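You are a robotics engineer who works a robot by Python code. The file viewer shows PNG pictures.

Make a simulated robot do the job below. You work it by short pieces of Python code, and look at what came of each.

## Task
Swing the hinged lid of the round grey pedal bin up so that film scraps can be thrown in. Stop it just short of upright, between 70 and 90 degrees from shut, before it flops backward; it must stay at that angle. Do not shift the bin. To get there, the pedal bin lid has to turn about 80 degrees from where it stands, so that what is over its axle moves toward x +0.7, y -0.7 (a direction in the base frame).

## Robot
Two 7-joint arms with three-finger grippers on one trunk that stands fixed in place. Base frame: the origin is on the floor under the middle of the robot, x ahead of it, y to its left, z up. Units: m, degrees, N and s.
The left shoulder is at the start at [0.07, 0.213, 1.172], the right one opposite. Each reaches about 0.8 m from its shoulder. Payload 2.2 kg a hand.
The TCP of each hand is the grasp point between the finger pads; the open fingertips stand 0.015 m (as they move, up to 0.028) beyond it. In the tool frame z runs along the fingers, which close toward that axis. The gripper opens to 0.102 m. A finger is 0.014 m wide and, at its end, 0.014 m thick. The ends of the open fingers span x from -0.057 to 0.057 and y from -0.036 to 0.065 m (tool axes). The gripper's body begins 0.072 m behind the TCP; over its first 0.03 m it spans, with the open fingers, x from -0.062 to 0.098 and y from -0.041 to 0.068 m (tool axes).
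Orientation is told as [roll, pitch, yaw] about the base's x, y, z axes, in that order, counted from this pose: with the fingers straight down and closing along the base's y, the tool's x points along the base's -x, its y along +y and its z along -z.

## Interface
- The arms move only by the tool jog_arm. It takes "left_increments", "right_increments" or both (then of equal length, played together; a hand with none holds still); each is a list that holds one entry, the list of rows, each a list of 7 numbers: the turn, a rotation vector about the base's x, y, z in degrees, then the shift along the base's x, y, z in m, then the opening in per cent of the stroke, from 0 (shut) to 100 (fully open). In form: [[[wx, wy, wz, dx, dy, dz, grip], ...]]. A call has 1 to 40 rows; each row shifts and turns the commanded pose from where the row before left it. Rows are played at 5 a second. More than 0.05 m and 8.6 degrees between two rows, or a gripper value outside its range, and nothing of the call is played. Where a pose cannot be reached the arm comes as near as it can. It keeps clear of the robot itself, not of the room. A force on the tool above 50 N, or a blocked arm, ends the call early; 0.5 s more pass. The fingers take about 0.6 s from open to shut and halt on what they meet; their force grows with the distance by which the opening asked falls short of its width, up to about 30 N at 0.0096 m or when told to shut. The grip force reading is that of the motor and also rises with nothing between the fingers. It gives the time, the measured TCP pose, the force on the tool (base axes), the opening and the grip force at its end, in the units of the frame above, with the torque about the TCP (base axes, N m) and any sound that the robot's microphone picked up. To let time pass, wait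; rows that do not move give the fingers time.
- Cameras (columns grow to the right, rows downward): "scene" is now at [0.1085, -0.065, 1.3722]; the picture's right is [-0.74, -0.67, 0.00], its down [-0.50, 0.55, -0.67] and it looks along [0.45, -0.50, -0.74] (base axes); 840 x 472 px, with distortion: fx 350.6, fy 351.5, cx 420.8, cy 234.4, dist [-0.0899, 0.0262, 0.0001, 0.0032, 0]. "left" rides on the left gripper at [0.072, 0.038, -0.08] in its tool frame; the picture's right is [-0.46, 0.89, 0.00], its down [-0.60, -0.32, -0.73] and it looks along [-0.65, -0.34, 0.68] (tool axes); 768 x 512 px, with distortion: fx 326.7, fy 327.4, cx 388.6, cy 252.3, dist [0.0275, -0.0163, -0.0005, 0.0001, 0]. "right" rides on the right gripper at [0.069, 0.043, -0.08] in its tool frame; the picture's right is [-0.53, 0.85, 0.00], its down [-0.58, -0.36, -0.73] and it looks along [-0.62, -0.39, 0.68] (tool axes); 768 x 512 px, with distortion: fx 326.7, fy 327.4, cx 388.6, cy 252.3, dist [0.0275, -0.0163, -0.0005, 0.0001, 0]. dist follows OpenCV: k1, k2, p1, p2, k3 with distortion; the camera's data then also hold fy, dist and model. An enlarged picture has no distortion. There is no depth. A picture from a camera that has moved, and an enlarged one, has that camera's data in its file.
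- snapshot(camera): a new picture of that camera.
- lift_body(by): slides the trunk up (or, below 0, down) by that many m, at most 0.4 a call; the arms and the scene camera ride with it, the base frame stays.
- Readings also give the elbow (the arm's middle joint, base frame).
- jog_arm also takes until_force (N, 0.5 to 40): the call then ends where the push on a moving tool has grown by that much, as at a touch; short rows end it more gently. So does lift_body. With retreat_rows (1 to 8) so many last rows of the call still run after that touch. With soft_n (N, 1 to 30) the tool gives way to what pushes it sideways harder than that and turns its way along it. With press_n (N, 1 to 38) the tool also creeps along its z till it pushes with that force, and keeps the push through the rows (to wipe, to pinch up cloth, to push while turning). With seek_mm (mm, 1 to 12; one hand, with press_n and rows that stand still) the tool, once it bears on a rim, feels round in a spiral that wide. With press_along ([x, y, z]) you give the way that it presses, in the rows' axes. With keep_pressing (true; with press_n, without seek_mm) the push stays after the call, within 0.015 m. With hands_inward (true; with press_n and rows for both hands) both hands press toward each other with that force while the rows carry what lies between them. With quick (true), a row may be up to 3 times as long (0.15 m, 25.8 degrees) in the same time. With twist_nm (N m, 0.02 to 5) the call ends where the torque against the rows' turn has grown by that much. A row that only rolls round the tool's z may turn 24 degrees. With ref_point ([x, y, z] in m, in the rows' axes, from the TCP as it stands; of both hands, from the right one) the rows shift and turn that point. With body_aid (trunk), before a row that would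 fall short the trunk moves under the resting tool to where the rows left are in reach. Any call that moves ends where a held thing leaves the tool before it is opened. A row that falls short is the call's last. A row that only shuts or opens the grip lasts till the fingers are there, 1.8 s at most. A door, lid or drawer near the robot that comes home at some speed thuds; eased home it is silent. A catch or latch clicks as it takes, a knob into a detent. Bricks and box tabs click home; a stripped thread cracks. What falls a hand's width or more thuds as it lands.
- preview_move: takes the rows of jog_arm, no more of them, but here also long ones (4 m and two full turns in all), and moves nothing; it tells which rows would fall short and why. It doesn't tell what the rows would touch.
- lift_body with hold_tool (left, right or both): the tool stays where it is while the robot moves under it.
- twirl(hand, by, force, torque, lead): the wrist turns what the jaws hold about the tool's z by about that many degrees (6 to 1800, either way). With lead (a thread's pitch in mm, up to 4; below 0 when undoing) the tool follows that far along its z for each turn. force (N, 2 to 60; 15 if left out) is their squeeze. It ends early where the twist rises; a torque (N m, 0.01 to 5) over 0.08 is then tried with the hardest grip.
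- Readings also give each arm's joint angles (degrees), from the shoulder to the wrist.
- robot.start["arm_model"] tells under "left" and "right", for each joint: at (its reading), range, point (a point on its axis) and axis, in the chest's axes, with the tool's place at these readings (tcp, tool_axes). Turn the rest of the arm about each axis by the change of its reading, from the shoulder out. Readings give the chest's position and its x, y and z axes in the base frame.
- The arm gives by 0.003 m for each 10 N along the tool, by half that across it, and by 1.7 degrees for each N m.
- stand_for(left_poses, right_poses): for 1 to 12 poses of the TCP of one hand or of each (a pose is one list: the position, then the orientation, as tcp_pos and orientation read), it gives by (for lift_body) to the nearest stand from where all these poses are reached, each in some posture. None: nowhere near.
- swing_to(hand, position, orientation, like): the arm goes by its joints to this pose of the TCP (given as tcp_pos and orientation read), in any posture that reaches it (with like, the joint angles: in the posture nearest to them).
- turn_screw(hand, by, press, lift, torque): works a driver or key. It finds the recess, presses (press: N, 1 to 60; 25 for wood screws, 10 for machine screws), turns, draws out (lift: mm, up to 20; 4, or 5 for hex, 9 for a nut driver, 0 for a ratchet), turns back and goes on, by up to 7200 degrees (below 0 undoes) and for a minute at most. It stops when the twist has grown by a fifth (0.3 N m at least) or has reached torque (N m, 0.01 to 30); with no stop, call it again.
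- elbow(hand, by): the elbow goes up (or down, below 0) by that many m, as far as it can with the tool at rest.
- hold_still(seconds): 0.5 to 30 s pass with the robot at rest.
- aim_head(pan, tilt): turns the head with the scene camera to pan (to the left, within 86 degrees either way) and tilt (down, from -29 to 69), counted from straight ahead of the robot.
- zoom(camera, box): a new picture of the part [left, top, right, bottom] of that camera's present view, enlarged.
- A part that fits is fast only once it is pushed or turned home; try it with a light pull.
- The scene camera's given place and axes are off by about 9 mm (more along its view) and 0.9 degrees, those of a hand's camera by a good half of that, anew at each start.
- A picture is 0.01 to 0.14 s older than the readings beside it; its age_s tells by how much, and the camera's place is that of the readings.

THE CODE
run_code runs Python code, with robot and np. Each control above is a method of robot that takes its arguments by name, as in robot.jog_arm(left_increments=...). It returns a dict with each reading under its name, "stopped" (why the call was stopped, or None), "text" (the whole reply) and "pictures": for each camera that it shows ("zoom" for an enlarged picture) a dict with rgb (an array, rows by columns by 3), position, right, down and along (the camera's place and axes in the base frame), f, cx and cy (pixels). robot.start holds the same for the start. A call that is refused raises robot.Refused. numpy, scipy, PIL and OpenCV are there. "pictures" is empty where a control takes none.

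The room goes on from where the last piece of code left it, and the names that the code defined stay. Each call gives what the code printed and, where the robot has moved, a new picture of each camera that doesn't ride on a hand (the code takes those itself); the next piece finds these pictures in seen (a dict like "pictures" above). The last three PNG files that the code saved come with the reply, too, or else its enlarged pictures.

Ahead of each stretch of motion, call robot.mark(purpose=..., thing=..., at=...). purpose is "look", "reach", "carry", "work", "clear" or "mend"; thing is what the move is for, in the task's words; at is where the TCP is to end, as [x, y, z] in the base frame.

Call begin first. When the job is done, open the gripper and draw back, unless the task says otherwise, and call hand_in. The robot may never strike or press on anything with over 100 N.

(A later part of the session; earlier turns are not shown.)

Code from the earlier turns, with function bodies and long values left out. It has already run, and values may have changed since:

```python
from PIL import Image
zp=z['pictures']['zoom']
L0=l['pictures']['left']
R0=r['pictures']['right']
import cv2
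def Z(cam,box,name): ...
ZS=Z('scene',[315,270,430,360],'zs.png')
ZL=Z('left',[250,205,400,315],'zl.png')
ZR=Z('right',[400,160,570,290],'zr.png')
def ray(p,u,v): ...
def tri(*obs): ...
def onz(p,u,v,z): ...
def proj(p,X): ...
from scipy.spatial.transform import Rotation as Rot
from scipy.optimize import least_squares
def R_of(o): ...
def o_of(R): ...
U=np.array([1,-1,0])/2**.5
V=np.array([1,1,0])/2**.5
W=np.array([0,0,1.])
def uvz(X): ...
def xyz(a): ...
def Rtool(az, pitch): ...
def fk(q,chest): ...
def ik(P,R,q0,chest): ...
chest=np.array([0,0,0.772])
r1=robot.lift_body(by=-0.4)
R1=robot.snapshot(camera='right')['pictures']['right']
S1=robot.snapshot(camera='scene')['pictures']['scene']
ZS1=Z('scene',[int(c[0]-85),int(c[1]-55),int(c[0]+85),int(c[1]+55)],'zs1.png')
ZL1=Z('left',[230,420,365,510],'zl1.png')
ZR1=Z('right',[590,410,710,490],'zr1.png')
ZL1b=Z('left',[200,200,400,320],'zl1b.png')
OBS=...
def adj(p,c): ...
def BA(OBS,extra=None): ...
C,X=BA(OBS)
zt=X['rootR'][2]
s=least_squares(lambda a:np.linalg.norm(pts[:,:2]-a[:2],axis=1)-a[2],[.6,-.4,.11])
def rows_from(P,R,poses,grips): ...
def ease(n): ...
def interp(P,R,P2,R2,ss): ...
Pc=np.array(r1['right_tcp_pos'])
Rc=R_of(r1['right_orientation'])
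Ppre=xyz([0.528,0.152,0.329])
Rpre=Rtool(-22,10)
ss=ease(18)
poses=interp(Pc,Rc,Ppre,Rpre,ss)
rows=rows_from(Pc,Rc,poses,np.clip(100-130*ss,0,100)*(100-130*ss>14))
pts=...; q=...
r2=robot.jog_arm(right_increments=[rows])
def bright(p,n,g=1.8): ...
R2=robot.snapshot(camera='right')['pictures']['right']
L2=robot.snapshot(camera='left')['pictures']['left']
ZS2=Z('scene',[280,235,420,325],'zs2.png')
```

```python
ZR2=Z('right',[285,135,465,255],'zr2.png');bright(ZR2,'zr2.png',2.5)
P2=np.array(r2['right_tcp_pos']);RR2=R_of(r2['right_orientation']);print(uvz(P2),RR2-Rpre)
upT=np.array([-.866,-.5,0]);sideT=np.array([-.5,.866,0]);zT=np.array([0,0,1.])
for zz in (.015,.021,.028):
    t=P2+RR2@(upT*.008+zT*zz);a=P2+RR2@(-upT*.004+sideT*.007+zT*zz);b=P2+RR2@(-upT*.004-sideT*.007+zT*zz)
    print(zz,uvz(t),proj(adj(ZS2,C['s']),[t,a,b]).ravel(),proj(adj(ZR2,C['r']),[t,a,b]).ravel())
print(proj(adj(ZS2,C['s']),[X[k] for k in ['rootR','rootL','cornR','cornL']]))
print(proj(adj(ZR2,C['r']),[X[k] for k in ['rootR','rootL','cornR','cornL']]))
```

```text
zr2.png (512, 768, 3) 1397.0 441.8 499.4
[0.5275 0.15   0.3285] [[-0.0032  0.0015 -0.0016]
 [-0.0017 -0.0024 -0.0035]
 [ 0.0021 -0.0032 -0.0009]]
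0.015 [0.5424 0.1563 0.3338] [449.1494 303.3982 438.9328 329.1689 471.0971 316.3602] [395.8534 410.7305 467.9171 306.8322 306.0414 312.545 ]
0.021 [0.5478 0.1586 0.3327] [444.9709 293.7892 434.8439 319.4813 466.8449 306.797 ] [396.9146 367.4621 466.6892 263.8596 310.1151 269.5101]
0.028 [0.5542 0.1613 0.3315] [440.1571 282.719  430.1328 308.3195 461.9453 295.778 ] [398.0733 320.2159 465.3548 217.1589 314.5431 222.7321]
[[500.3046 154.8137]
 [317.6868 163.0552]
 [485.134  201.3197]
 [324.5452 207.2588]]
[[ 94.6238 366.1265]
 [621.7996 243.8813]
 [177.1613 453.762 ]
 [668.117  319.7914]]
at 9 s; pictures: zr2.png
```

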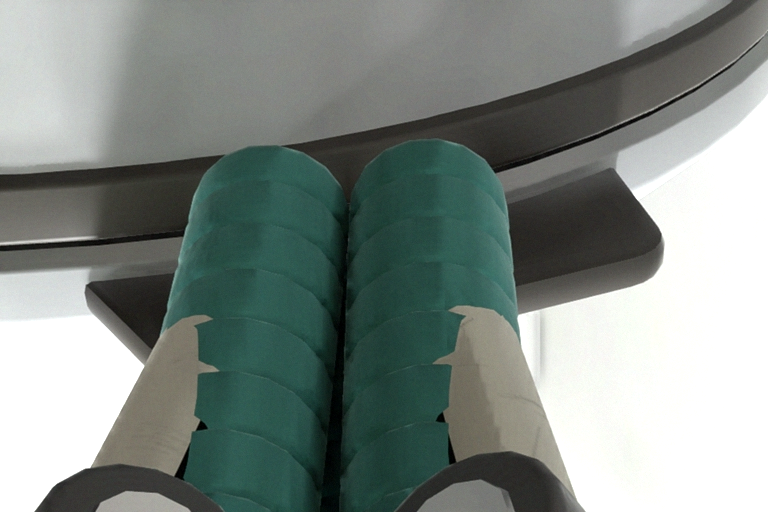

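```python
OBS['rootR']+= [('r',ZR2,88,308),('s',ZS2,500,155)]
OBS['rootL']+= [('r',ZR2,607,192),('s',ZS2,317,162)]
OBS['cornL']+= [('r',ZR2,655,272),('s',ZS2,326,207)]
OBS['botR']=[('r',ZR2,86,283),('l',ZL1,137,314)]
tT=P2+RR2@(upT*.008+zT*.023);aT=P2+RR2@(-upT*.004+sideT*.007+zT*.023);bT=P2+RR2@(-upT*.004-sideT*.007+zT*.023)
def extra(C,X):
    return np.r_[(proj(adj(ZS2,C['s']),[tT,aT,bT])-[[455,301],[445,328],[478,314]]).ravel()/3,
       (proj(adj(ZR2,C['r']),[aT,bT])-[[428,216],[270,222]]).ravel()/[4,12,4,12],(X['botR']-X['rootR'])[:2]/.0003]
C,X=BA(OBS,extra);print(extra(C,X))
zt=X['rootR'][2]
pts=np.array([onz(adj(ZS,C['s']),u,v,zt+.001) for u,v in [(213,240),(236,153),(290,92),(369,55),(469,50),(545,80),(595,143),(607,215),(468,385),(336,391),(400,396),(245,330)]])
s=least_squares(lambda a:np.linalg.norm(pts[:,:2]-a[:2],axis=1)-a[2],[.6,-.4,.11]);print(s.x,uvz(np.r_[s.x[:2],zt]));LC=s.x
print('tab front',[uvz(onz(adj(ZS2,C['s']),u,v,zt)) for u,v in [(340,210),(405,207),(470,204)]])
print('band top',[uvz(onz(adj(ZR2,C['r']),u,v,zt-.007)) for u,v in [(0,248),(180,233),(500,168),(700,92)]])
```

```text
rms 0.7024365385440101 max 2.5884456623564915
s [-0.007  -0.0057  0.0085] [ 0.1909 -0.2246  0.3019]
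l [-0.002   0.0031  0.0043] [ 0.1207 -0.3456 -0.3372]
r [0.0077 0.0018 0.0039] [-0.1925 -0.0669  0.3119]
rootR [ 0.5288 -0.3298  0.3557] uvz [0.6072 0.1407 0.3557] [0.0008 0.0006 0.0008]
rootL [ 0.5832 -0.2755  0.356 ] uvz [0.6072 0.2176 0.356 ] [0.0008 0.0006 0.0008]
cornR [ 0.5151 -0.3092  0.356 ] uvz [0.5829 0.1456 0.356 ] [0.0016 0.0015 0.0011]
cornL [ 0.5621 -0.263   0.3558] uvz [0.5834 0.2115 0.3558] [0.0014 0.0007 0.0009]
hingeR [ 0.7029 -0.4983  0.3591] uvz [0.8494 0.1446 0.3591] [0.0034 0.0021 0.0032]
hingeL [ 0.7515 -0.4503  0.3591] uvz [0.8498 0.213  0.3591] [0.0035 0.002  0.0032]
tile [ 0.4742 -0.4557  0.0001] uvz [0.6575 0.0131 0.0001] [0.0021 0.002  0.0018]
cab [ 0.417  -0.4273  0.0007] uvz [ 0.597  -0.0073  0.0007] [0.0015 0.0019 0.0027]
tape1 [ 0.4271 -0.5676  0.4627] uvz [ 0.7034 -0.0994  0.4627] [0.0105 0.0131 0.018 ]
botR [ 0.5289 -0.3298  0.3521] uvz [0.6072 0.1408 0.3521] [0.0008 0.0007 0.0009]
[-0.242   0.2739 -0.2966 -0.1514 -0.6475  0.2444  0.0446 -0.7964 -0.3967
 -0.7516  0.2153  0.2112]
[ 0.6398 -0.3871  0.125 ] [0.7261 0.1787 0.3557]
tab front [array([0.582 , 0.2055, 0.3557]), array([0.582 , 0.1787, 0.3557]), array([0.5819, 0.1518, 0.3557])]
band top [array([0.6154, 0.1321, 0.3487]), array([0.6086, 0.1544, 0.3487]), array([0.6075, 0.2001, 0.3487]), array([0.6185, 0.2389, 0.3487])]
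at 9 s; pictures: none, as the robot has not moved
```

```python
tipT=upT*.008+zT*.021
H=xyz([0.846,0.179,0.355])
def arc(th,H,rad=0.255,off=0.011):
    t=np.radians(th);e=-U*np.cos(t)+W*np.sin(t);n=U*np.sin(t)+W*np.cos(t)
    R=Rtool(-28-12*th/80,10+th*.45)
    return H+rad*e-off*n-R@tipT,R
Rin=Rtool(-28,10);Pin=xyz([0.591,0.179,0.335])-Rin@tipT
pin=interp(Ppre,Rpre,Pin,Rin,ease(6))
rows_in=rows_from(Ppre,Rpre,pin,[0]*6)
allr=rows_in+rows_from(Pin,Rin,[arc(t,H) for t in range(0,81,4)],[0]*40)
pv=robot.preview_move(right_increments=[allr]);print(pv['text'])
if 'every row' in pv['text']:
    robot.mark(purpose='reach',thing='front tab of the pedal bin lid',at=[float(a) for a in Pin])
    r3=robot.jog_arm(right_increments=[rows_in]);print(r3['text'])
    P3=np.array(r3['right_tcp_pos']);RR3=R_of(r3['right_orientation']);print(uvz(P3+RR3@tipT),P3-Pin)
    ZR3=Z('right',[250,130,490,290],'zr3.png');bright(ZR3,'zr3.png',2.2)
    ZS3=Z('scene',[280,235,420,325],'zs3.png')
```

```text
every row is in reach
clock: 11.0
left_tcp_pos: [0.2845, -0.0299, 0.3399]
left_orientation: [0.0, 0.0, 0.0]
left_force: [1.1, 0.5, -0.5]
left_ft_torque: [0.0, 0.02, -0.02]
left_finger_gap: 0.1002
left_gripper_force: 0.0
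left_joint angles: [-0.8, -7.9, -44.3, 107.3, -6.7, -112.2, 42.0]
left_elbow: [0.0878, 0.1526, 0.4748]
right_tcp_pos: [0.5249, -0.2827, 0.3314]
right_orientation: [-70.9, -58.5, 45.6]
right_force: [0.2, 0.1, -0.3]
right_ft_torque: [0.01, -0.02, -0.07]
right_finger_gap: 0.0
right_gripper_force: 30.1
right_joint angles: [5.6, 21.7, -39.4, 78.2, -68.9, -58.8, 77.6]
right_elbow: [0.1214, -0.309, 0.4904]
right joints allow a turn about the tool's z of: [100.0, -300.0]
trunk travel left (down, up): [-0.309, 0.631]
chest position: [-0.0002, -0.001, 0.7727]
chest axes: [[1.0, 0.0, 0.0], [0.0, 1.0, 0.0], [0.0, 0.0, 1.0]]
head pan, tilt: [-48.1, 48.0]
[0.5921 0.1777 0.3357] [-0.0001 -0.0017  0.0006]
zr3.png (512, 768, 3) 1049.3 443.2 390.5
zs3.png (475, 840, 3) 1811.2 794.8 -3.3
at 11 s; pictures: scene, zr3.png, zs3.png
```

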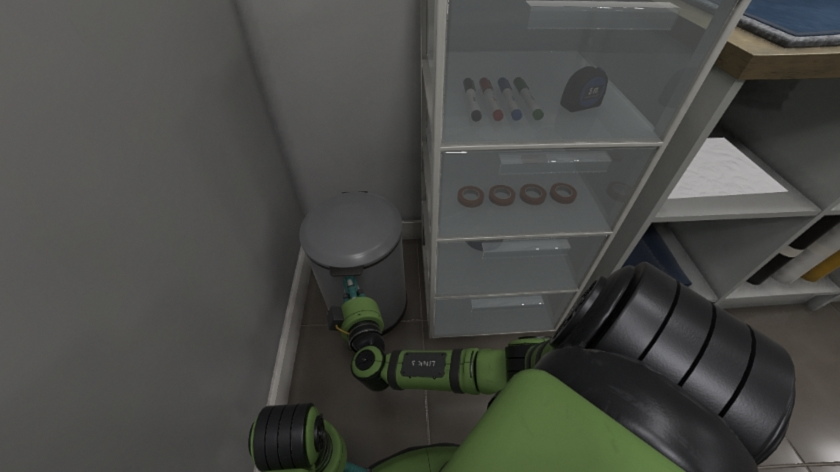

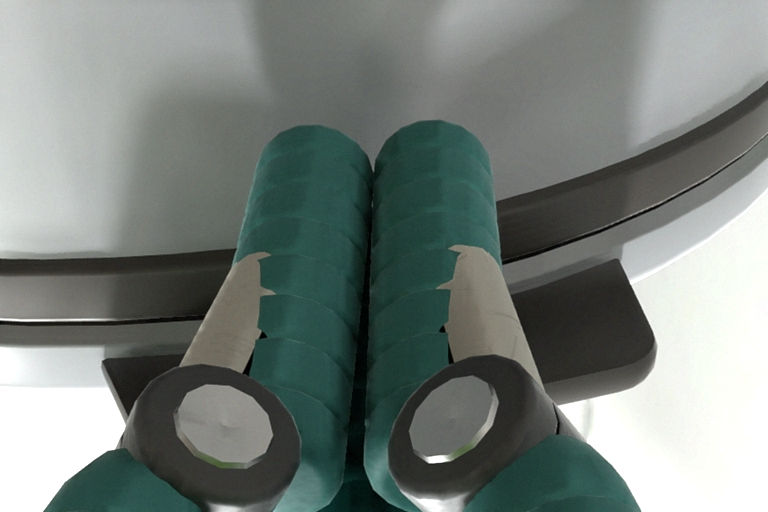

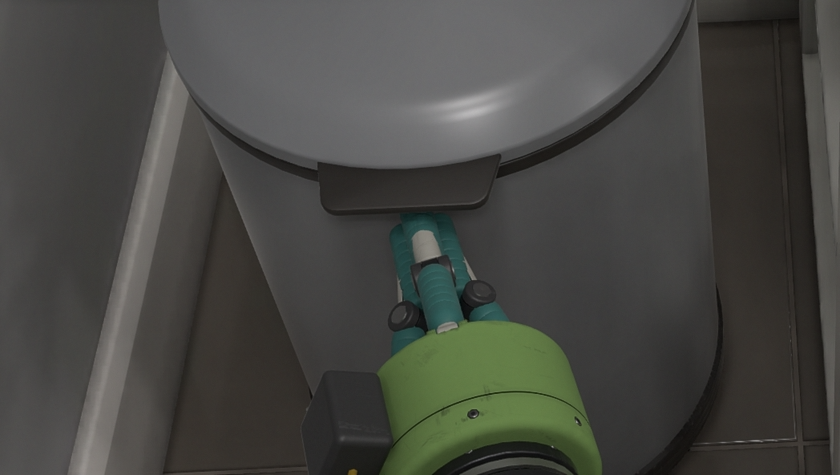

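```python
ZB0=robot.zoom(camera='left',box=[200,200,400,320])['pictures']['zoom']
ths=[-1.2,0,1.5,3.5,6,9,12,15,18,21,24,27,30,33,36,39,42,44.5,46.5,47.6,48]
pa=[arc(t,H) for t in ths]
robot.mark(purpose='work',thing='hinged lid of the pedal bin',at=[float(a) for a in arc(80,H)[0]])
r4=robot.jog_arm(right_increments=[rows_from(Pin,Rin,pa,[0]*40)]);print(r4['text'])
P4=np.array(r4['right_tcp_pos']);RR4=R_of(r4['right_orientation']);print(uvz(P4+RR4@tipT),P4-pa[-1][0],uvz(np.array(r4['right_elbow'])))
R4=robot.snapshot(camera='right')['pictures']['right'];bright(R4,'r4.png')
ZR4=Z('right',[250,130,490,290],'zr4.png');bright(ZR4,'zr4.png',2.2)
ZS4=Z('scene',[270,140,430,285],'zs4.png');bright(ZS4,'zs4.png')
```

```text
clock: 15.4
left_tcp_pos: [0.2845, -0.0299, 0.3399]
left_orientation: [0.0, 0.0, 0.0]
left_force: [-0.5, -0.5, 0.1]
left_ft_torque: [-0.01, 0.01, 0.0]
left_finger_gap: 0.1002
left_gripper_force: 0.1
left_joint angles: [-0.7, -7.9, -44.3, 107.4, -6.7, -112.3, 42.0]
left_elbow: [0.0878, 0.1526, 0.4748]
right_tcp_pos: [0.5789, -0.3329, 0.5412]
right_orientation: [-39.1, -47.6, 12.5]
right_force: [-0.9, 0.3, 0.5]
right_ft_torque: [-0.02, 0.05, -0.02]
right_finger_gap: 0.0
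right_gripper_force: 29.9
right_joint angles: [23.9, 27.8, -20.6, 110.1, -12.9, -87.8, 23.0]
right_elbow: [0.2049, -0.3426, 0.5354]
right joints allow a turn about the tool's z of: [120.0, -270.0]
trunk travel left (down, up): [-0.309, 0.631]
chest position: [-0.0002, -0.001, 0.7721]
chest axes: [[1.0, 0.0, 0.0], [0.0, 1.0, 0.0], [0.0, 0.0, 1.0]]
head pan, tilt: [-48.1, 48.0]
[0.6665 0.1777 0.537 ] [-0.0014 -0.0004 -0.0001] [ 0.3871 -0.0974  0.5354]
zr4.png (512, 768, 3) 1049.3 443.2 390.5
zs4.png (475, 840, 3) 1122.9 653.3 309.5
at 15 s; pictures: scene, r4.png, zr4.png, zs4.png
```

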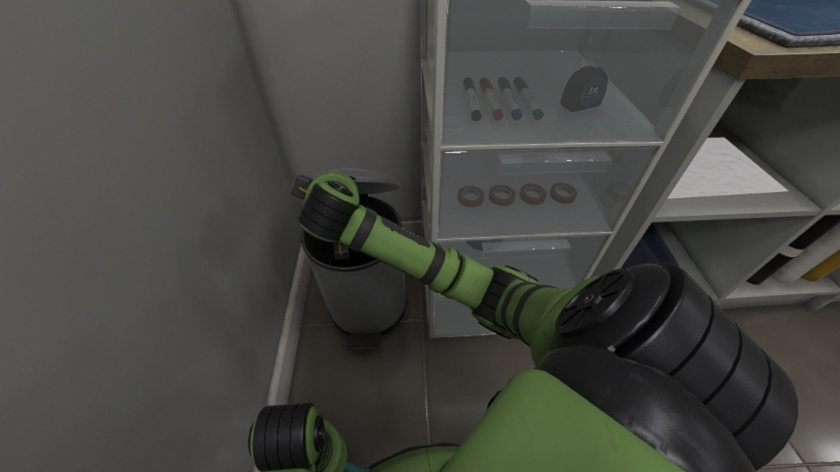

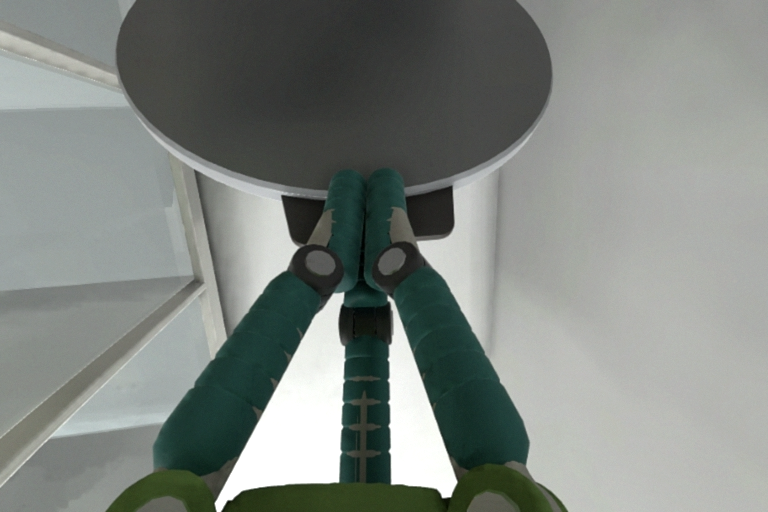

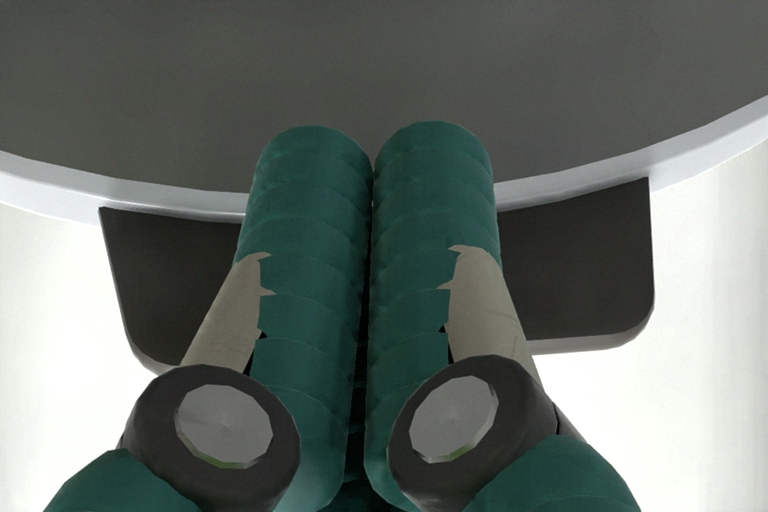

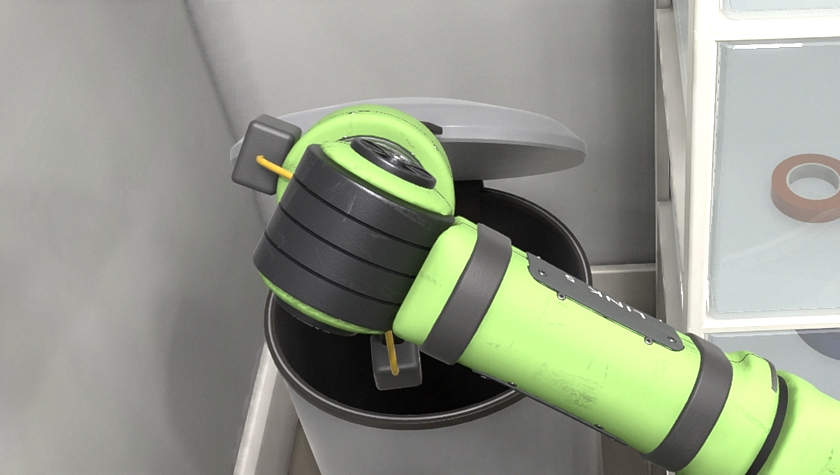

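```python
def lidframe(a):
    t=np.radians(a[3]);e=-U*np.cos(t)+W*np.sin(t);n=U*np.sin(t)+W*np.cos(t);return xyz(a[:3]),e,n
def onlid(p,uv,a,h=0):
    c,e,n=lidframe(a);o,d=ray(p,*uv);x=o+d*((c+h*n-o)@n)/(d@n)-c;return np.array([x@e,x@V])
pR4=adj(R4,C['r']);pZ4=adj(ZR4,C['r']);pS4=adj(ZS4,C['s'])
edge=[(pR4,uv) for uv in [(134,3),(117,50),(120,80),(552,72),(520,4),(543,35)]]+[(pZ4,uv) for uv in [(0,152),(100,175),(240,193),(500,183),(640,149),(767,97)]]
def f(a):
    c,e,n=lidframe(a)
    r=[(np.linalg.norm(onlid(p,uv,a))-0.124)*1000 for p,uv in edge]
    r+=list((proj(pZ4,[c+.119*e-.0385*V+a[4]*n,c+.119*e+.0385*V+a[4]*n])-[[101,207],[648,177]]).ravel()/4)
    return r
s=least_squares(f,[.76,.179,.445,48,.002],x_scale=[.01,.01,.01,1,.01]);print(s.x,s.fun)
c,e,n=lidframe(s.x);tp=P4+RR4@tipT;print('tip in lid frame',(tp-c)@e,(tp-c)@n-s.x[4])
root1=uvz(c+.119*e+s.x[4]*n)[[0,2]];root0=uvz(X['botR'])[[0,2]]
for th in (s.x[3],47,48,49):
    t=np.radians(th);M=np.array([[np.cos(t),np.sin(t)],[-np.sin(t),np.cos(t)]])
    print(th,'hinge',np.linalg.solve(np.eye(2)-M,root1-M@root0))
circ=np.array([c+.124*(e*np.cos(b)+V*np.sin(b)) for b in np.linspace(0,2*np.pi,90)])
im=np.clip(ZS4['rgb']*1.8,0,255).astype('uint8').copy()
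for u,v in proj(pS4,circ): cv2.circle(im,(int(round(u)),int(round(v))),1,(255,0,0),-1)
Image.fromarray(im).save('ov.png')
```

```text
[ 0.7667  0.1801  0.4382 46.5345  0.0053] [ 0.6973 -0.5131  0.0299 -0.4971 -0.1566 -0.3222 -0.0945 -0.2121 -0.1899
  0.0424 -0.0701  0.2525  0.0963  0.0009 -0.68   -0.2917]
tip in lid frame 0.1406832262331906 -0.010097634724654206
46.53446062254136 hinge [0.8528 0.3453]
47 hinge [0.8505 0.3463]
48 hinge [0.8457 0.3485]
49 hinge [0.8412 0.3507]
at 15 s; pictures: ov.png
```

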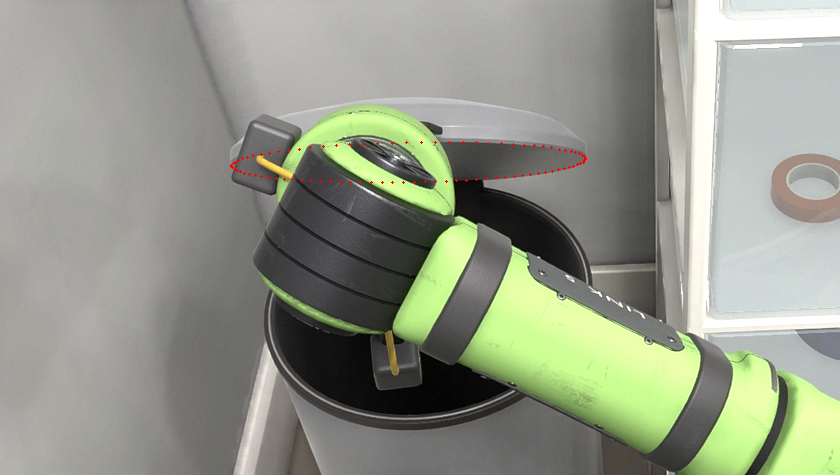

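```python
H2=xyz([0.847,0.179,0.350])
Pa,Ra=pa[-1];d=uvz(Pa+Ra@tipT)-uvz(H2);rad0=np.hypot(d[0],d[2]);a0=np.degrees(np.arctan2(d[2],-d[0]));print(rad0,a0)
pb=[]
for s_ in ease(18):
    a=np.radians(a0+(78.7-a0)*s_);rad=rad0+(0.254-rad0)*min(1,s_*2.5)
    R=Rtool(-35.2-6.8*s_,31.6+10.4*s_)
    pb.append((H2+rad*(-U*np.cos(a)+W*np.sin(a))-R@tipT,R))
rows_b=rows_from(Pa,Ra,pb,[0]*40)
q=np.array(r4['right_joint angles']);cl=[]
for P,R in pb:
    q,e_=ik(P,R,q,chest);_,_,pts=fk(q,chest)
    cl.append(min(np.linalg.norm((pts[3]+(pts[5]-pts[3])*k-X['cab'])[:2]) for k in np.linspace(0,1,20)))
print('forearm axis to cabinet corner',min(cl),uvz(pts[3]),q)
pv=robot.preview_move(right_increments=[rows_b]);print(pv['text'])
if 'every row' in pv['text'] and min(cl)>0.08:
    robot.mark(purpose='work',thing='hinged lid of the pedal bin',at=[float(a) for a in pb[-1][0]])
    r5=robot.jog_arm(right_increments=[rows_b]);print(r5['text'])
    P5=np.array(r5['right_tcp_pos']);RR5=R_of(r5['right_orientation']);print(uvz(P5+RR5@tipT),P5-pb[-1][0],uvz(np.array(r5['right_elbow'])))
    R5=robot.snapshot(camera='right')['pictures']['right'];bright(R5,'r5.png')
    ZR5=Z('right',[250,130,490,290],'zr5.png');bright(ZR5,'zr5.png',2.2)
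    ZS5=Z('scene',[270,90,430,285],'zs5.png');bright(ZS5,'zs5.png')
```

```text
0.25952075202894936 46.145717308622395
forearm axis to cabinet corner 0.09926885768470768 [ 0.4542 -0.0214  0.6273] [ 52.7793  25.5672 -16.0216  73.895   -1.4847 -86.2689  11.1619]
every row is in reach
clock: 19.3
left_tcp_pos: [0.2845, -0.0299, 0.3399]
left_orientation: [0.0, 0.0, 0.0]
left_force: [-0.2, 0.4, 1.1]
left_ft_torque: [0.0, 0.01, 0.02]
left_finger_gap: 0.1002
left_gripper_force: 0.1
left_joint angles: [-0.7, -7.9, -44.3, 107.4, -6.7, -112.3, 42.0]
left_elbow: [0.0878, 0.1526, 0.4748]
right_tcp_pos: [0.6747, -0.4234, 0.6072]
right_orientation: [-28.9, -40.2, -1.3]
right_force: [0.3, -0.4, 0.4]
right_ft_torque: [-0.02, -0.01, 0.01]
right_finger_gap: 0.0
right_gripper_force: 29.3
right_joint angles: [52.7, 25.3, -15.6, 73.9, -1.9, -86.3, 11.1]
right_elbow: [0.3053, -0.3351, 0.6281]
right joints allow a turn about the tool's z of: [200.0, -220.0]
trunk travel left (down, up): [-0.309, 0.631]
chest position: [-0.0002, -0.001, 0.7721]
chest axes: [[1.0, 0.0, 0.0], [0.0, 1.0, 0.0], [0.0, 0.0, 1.0]]
head pan, tilt: [-48.1, 48.0]
[0.7974 0.1788 0.5991] [-0.     -0.0003  0.    ] [ 0.4528 -0.0211  0.6281]
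zr5.png (512, 768, 3) 1049.3 443.2 390.5
zs5.png (475, 840, 3) 829.9 594.1 352.5
at 19 s; pictures: scene, r5.png, zr5.png, zs5.png
```

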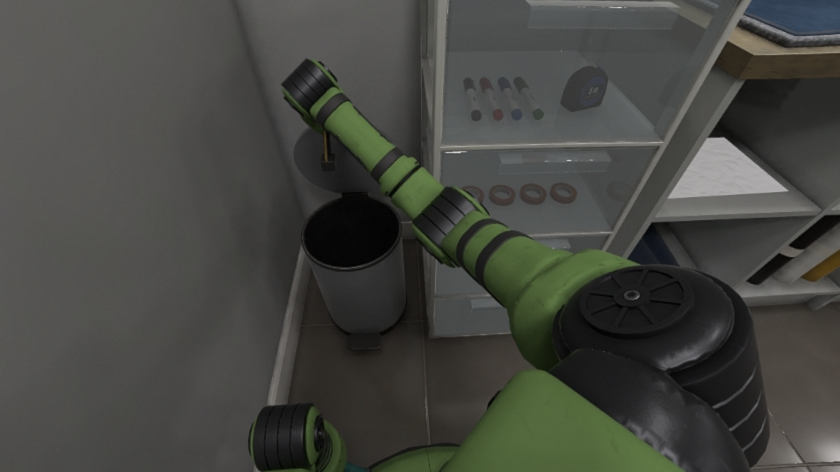

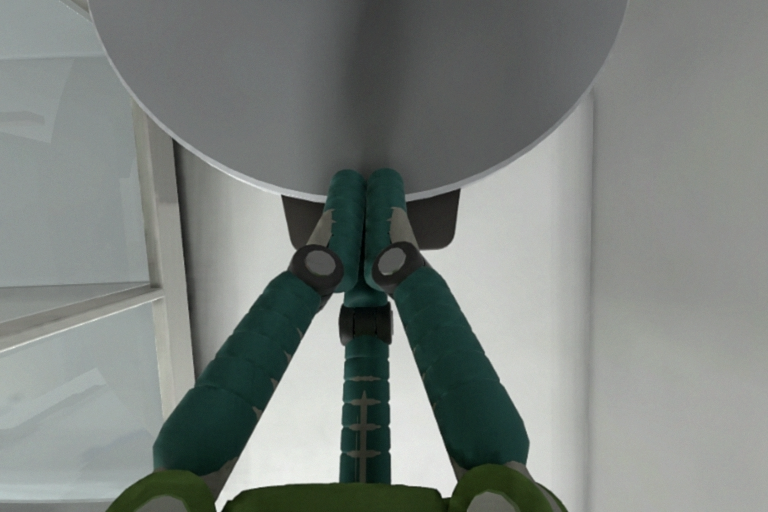

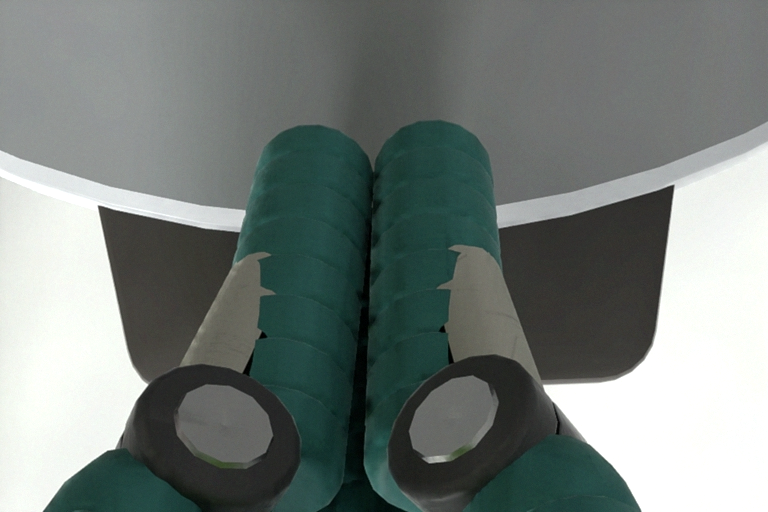

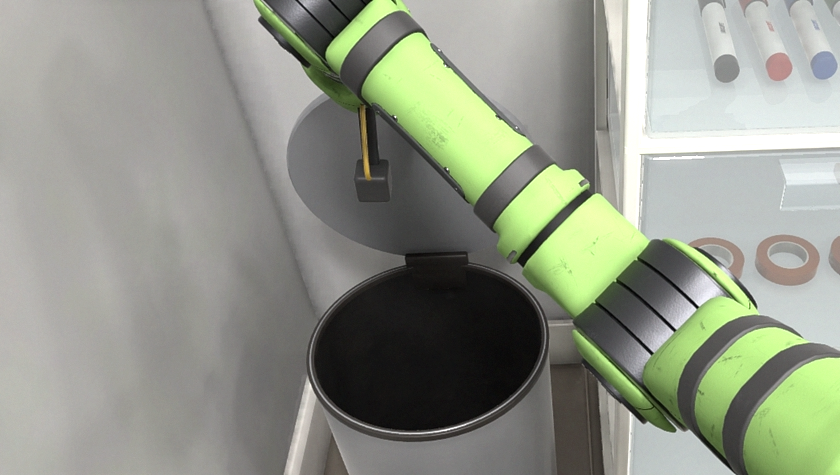

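```python
pR5=adj(R5,C['r']);pZ5=adj(ZR5,C['r']);pS5=adj(ZS5,C['s'])
edge=[(pR5,uv) for uv in [(90,3),(626,3)]]+[(pZ5,uv) for uv in [(0,151),(110,187),(240,209),(500,205),(660,166),(767,122)]]+[(pS5,uv) for uv in [(287,157),(303,200),(350,238),(400,254)]]
def f(a):
    c,e,n=lidframe(a)
    r=[(np.linalg.norm(onlid(p,uv,a))-0.124)*1000 for p,uv in edge]
    r+=list((proj(pZ5,[c+.119*e-.0385*V+a[4]*n,c+.119*e+.0385*V+a[4]*n])-[[99,206],[674,185]]).ravel()/4)
    return r
s=least_squares(f,[.82,.179,.47,80,.004],x_scale=[.01,.01,.01,1,.01]);print(s.x,s.fun);A5=s.x
c,e,n=lidframe(A5)
if 77<A5[3]<83:
    Pb,Rb=pb[-1];Pd=Pb-0.025*U-0.004*W
    robot.mark(purpose='clear',thing='hinged lid of the pedal bin',at=[float(a) for a in xyz([0.54,0.15,0.58])])
    r6=robot.jog_arm(right_increments=[rows_from(Pb,Rb,interp(Pb,Rb,Pd,Rb,ease(5)),[0]*5)]);print(r6['stopped'],r6['right_tcp_pos'],r6['right_force'])
    R6=robot.snapshot(camera='right')['pictures']['right']
    circ=np.array([c+.124*(e*np.cos(b)+V*np.sin(b)) for b in np.linspace(0,2*np.pi,90)]+[c+.119*e+k*.0385*V+A5[4]*n for k in (-1,1)])
    def overlay(p,k,name):
        im=np.clip(p['rgb']*1.7,0,255).astype('uint8').copy()
        for u,v in proj(adj(p,C[k]),circ): cv2.circle(im,(int(round(u)),int(round(v))),1,(255,0,0),-1)
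        Image.fromarray(im).save(name)
    overlay(R6,'r','ov6.png')
```

```text
[ 0.8291  0.1801  0.4711 78.7171  0.0049] [ 0.0152 -0.1872 -0.3605 -0.2983 -0.564  -0.4094 -0.3576 -0.3245 -0.67
 -1.6101 -0.3599  0.8407  0.194  -0.8805 -1.5456 -0.531 ]
None [0.6561, -0.4042, 0.6022] [0.5, 0.0, -0.4]
at 21 s; pictures: scene, ov6.png
```

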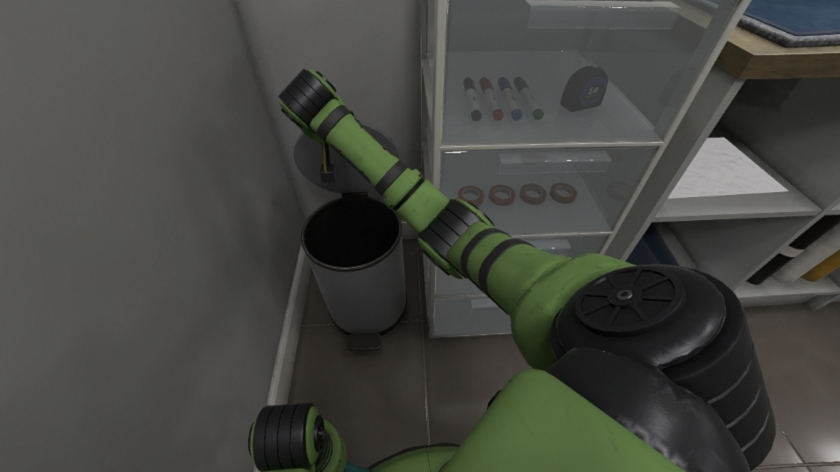

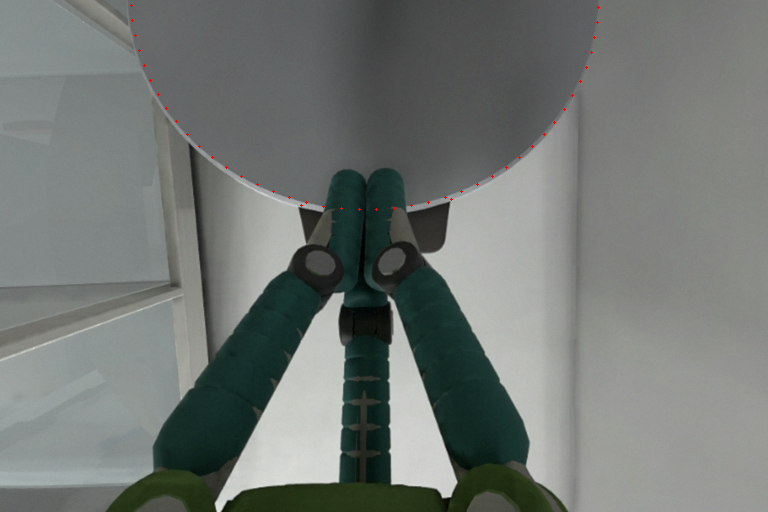

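```python
Pe=xyz([0.54,0.15,0.55]);Re=Rtool(-38,42);ss=ease(12)
rows_c=rows_from(Pd,Rb,interp(Pd,Rb,Pe,Re,ss),[0,0,0,15,35,55,75,90,100,100,100,100])
pv=robot.preview_move(right_increments=[rows_c]);print(pv['text'])
if 'every row' in pv['text']:
    robot.mark(purpose='clear',thing='hinged lid of the pedal bin',at=[float(a) for a in Pe])
    r7=robot.jog_arm(right_increments=[rows_c]);print(r7['text'])
    R7=robot.snapshot(camera='right')['pictures']['right'];overlay(R7,'r','ov7.png')
    ZS7=robot.zoom(camera='scene',box=[270,90,430,285])['pictures']['zoom'];overlay(ZS7,'s','ovs7.png')
    ZB1=robot.zoom(camera='left',box=[200,200,400,320])['pictures']['zoom']
    Image.fromarray(np.clip(np.vstack([ZB0['rgb'][120:420],ZB1['rgb'][120:420]])*1.8,0,255).astype('uint8')).save('base.png')
    g=lambda p:cv2.cvtColor(p['rgb'][160:380,200:700],cv2.COLOR_RGB2GRAY).astype(np.float32)
    print('bin base shift px',cv2.findTransformECC(g(ZB0),g(ZB1),np.eye(2,3,dtype=np.float32),cv2.MOTION_TRANSLATION),ZB0['position'],ZB1['position'])
```

```text
every row is in reach
clock: 23.4
left_tcp_pos: [0.2845, -0.0299, 0.3399]
left_orientation: [0.0, 0.0, 0.0]
left_force: [-0.3, 0.3, -0.4]
left_ft_torque: [0.02, 0.0, -0.01]
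left_finger_gap: 0.1002
left_gripper_force: 0.1
left_joint angles: [-0.7, -8.0, -44.3, 107.4, -6.7, -112.4, 42.0]
left_elbow: [0.0863, 0.1537, 0.475]
right_tcp_pos: [0.4881, -0.2759, 0.5493]
right_orientation: [-28.6, -40.1, 2.5]
right_force: [-0.1, -0.3, 0.0]
right_ft_torque: [-0.01, 0.03, 0.01]
right_finger_gap: 0.0999
right_gripper_force: 0.1
right_joint angles: [21.5, 24.1, -23.5, 128.4, -11.7, -113.5, 23.8]
right_elbow: [0.1939, -0.3262, 0.5229]
right joints allow a turn about the tool's z of: [110.0, -280.0]
trunk travel left (down, up): [-0.309, 0.631]
chest position: [-0.0002, 0.0005, 0.7716]
chest axes: [[1.0, 0.0, 0.0], [0.0, 1.0, 0.0], [0.0, 0.0, 1.0]]
head pan, tilt: [-48.1, 48.0]
bin base shift px (0.9765566535497254, array([[ 1.    ,  0.    ,  0.2851],
       [ 0.    ,  1.    , -0.0577]], dtype=float32)) [0.2126 0.0078 0.4218] [0.2125 0.0077 0.4218]
at 23 s; pictures: scene, ov7.png, ovs7.png, base.png
```

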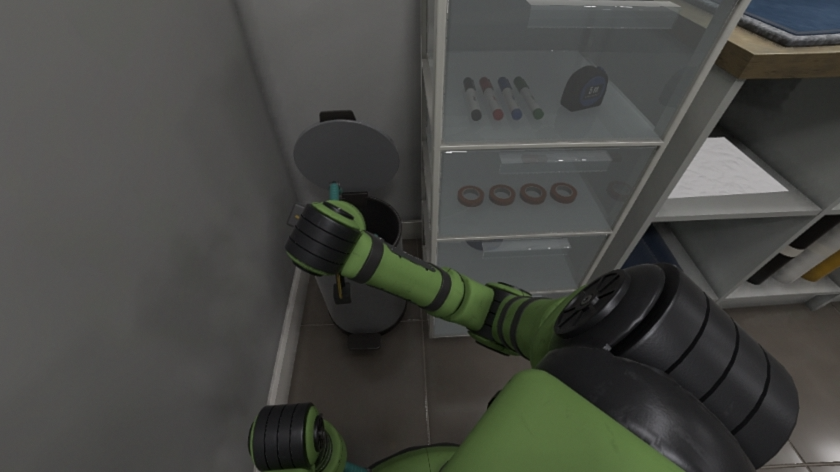

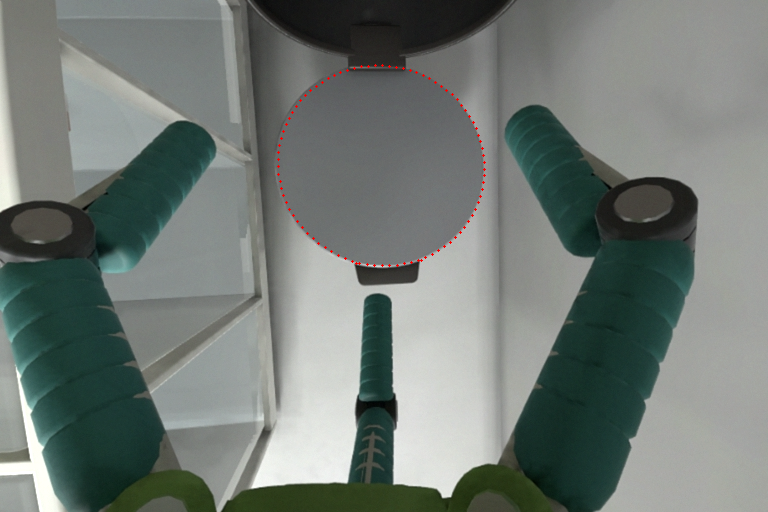

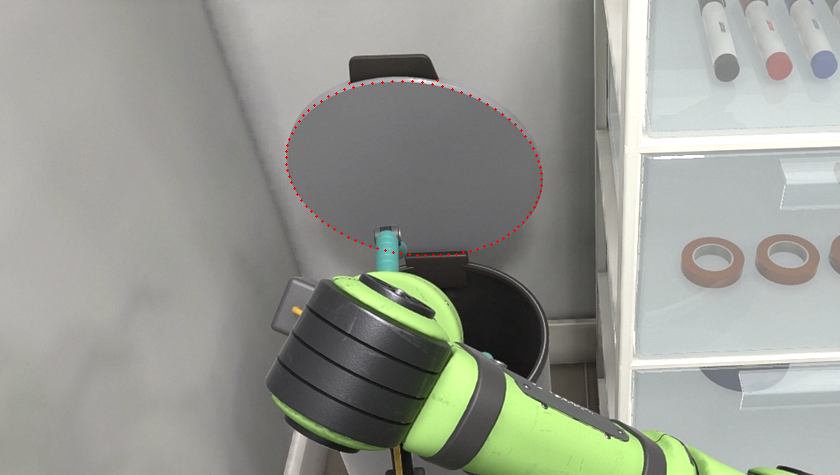

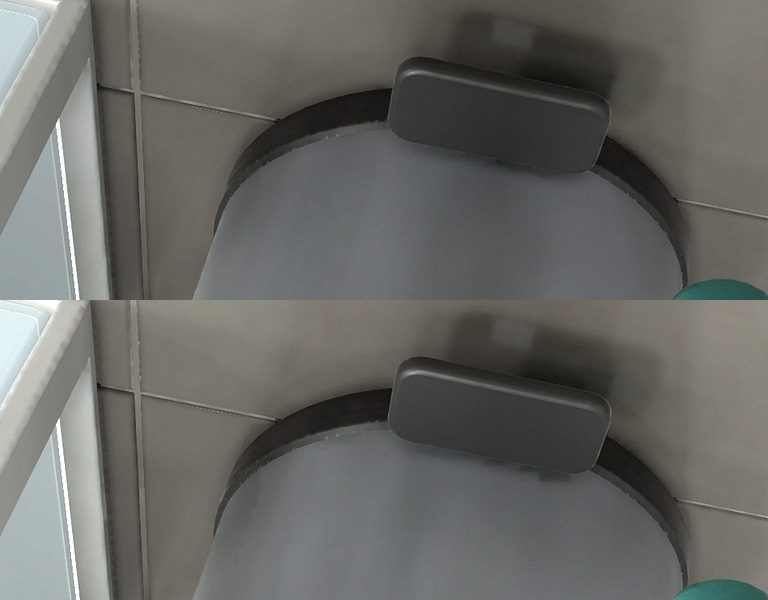

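```python
A=robot.zoom(camera='scene',box=[280,95,420,175])['pictures']['zoom']
r8=robot.hold_still(seconds=4)
B=robot.zoom(camera='scene',box=[280,95,420,175])['pictures']['zoom']
g=lambda p:cv2.cvtColor(p['rgb'][60:260,180:520],cv2.COLOR_RGB2GRAY).astype(np.float32)
print(cv2.findTransformECC(g(A),g(B),np.eye(2,3,dtype=np.float32),cv2.MOTION_TRANSLATION),A['f'],A['position'],B['position'])
Image.fromarray(np.vstack([A['rgb'][:300],B['rgb'][:300]])).save('creep.png')
```

```text
(0.9998146970554697, array([[ 1.    ,  0.    ,  0.0568],
       [ 0.    ,  1.    , -0.0522]], dtype=float32)) 1981.4 [ 0.1084 -0.065   0.9717] [ 0.1085 -0.065   0.9717]
at 27 s; pictures: scene, creep.png
```

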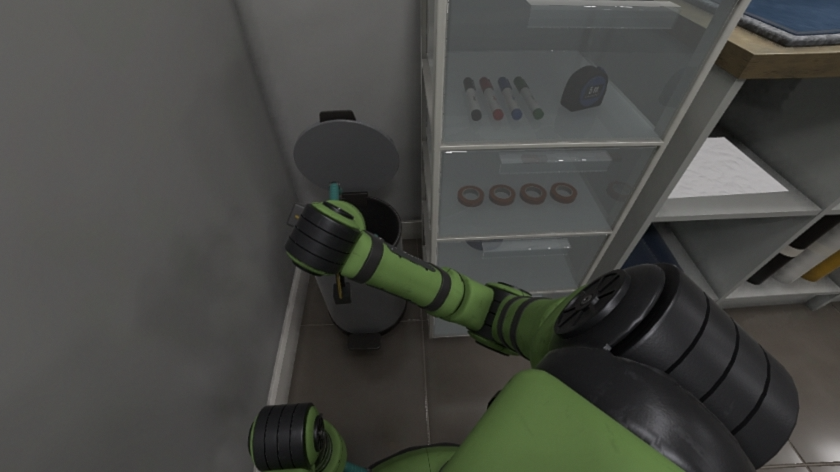

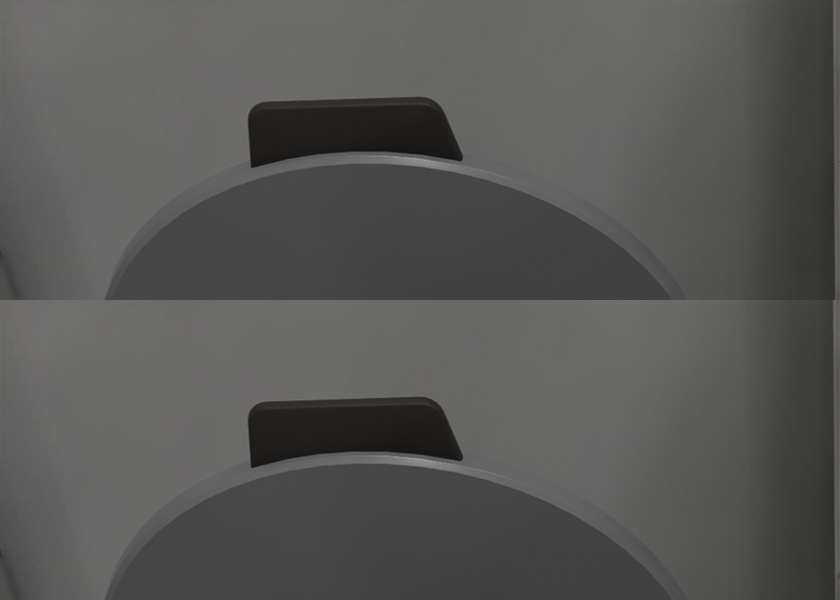

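Request:
hand_in()

```text
Handed in.
```

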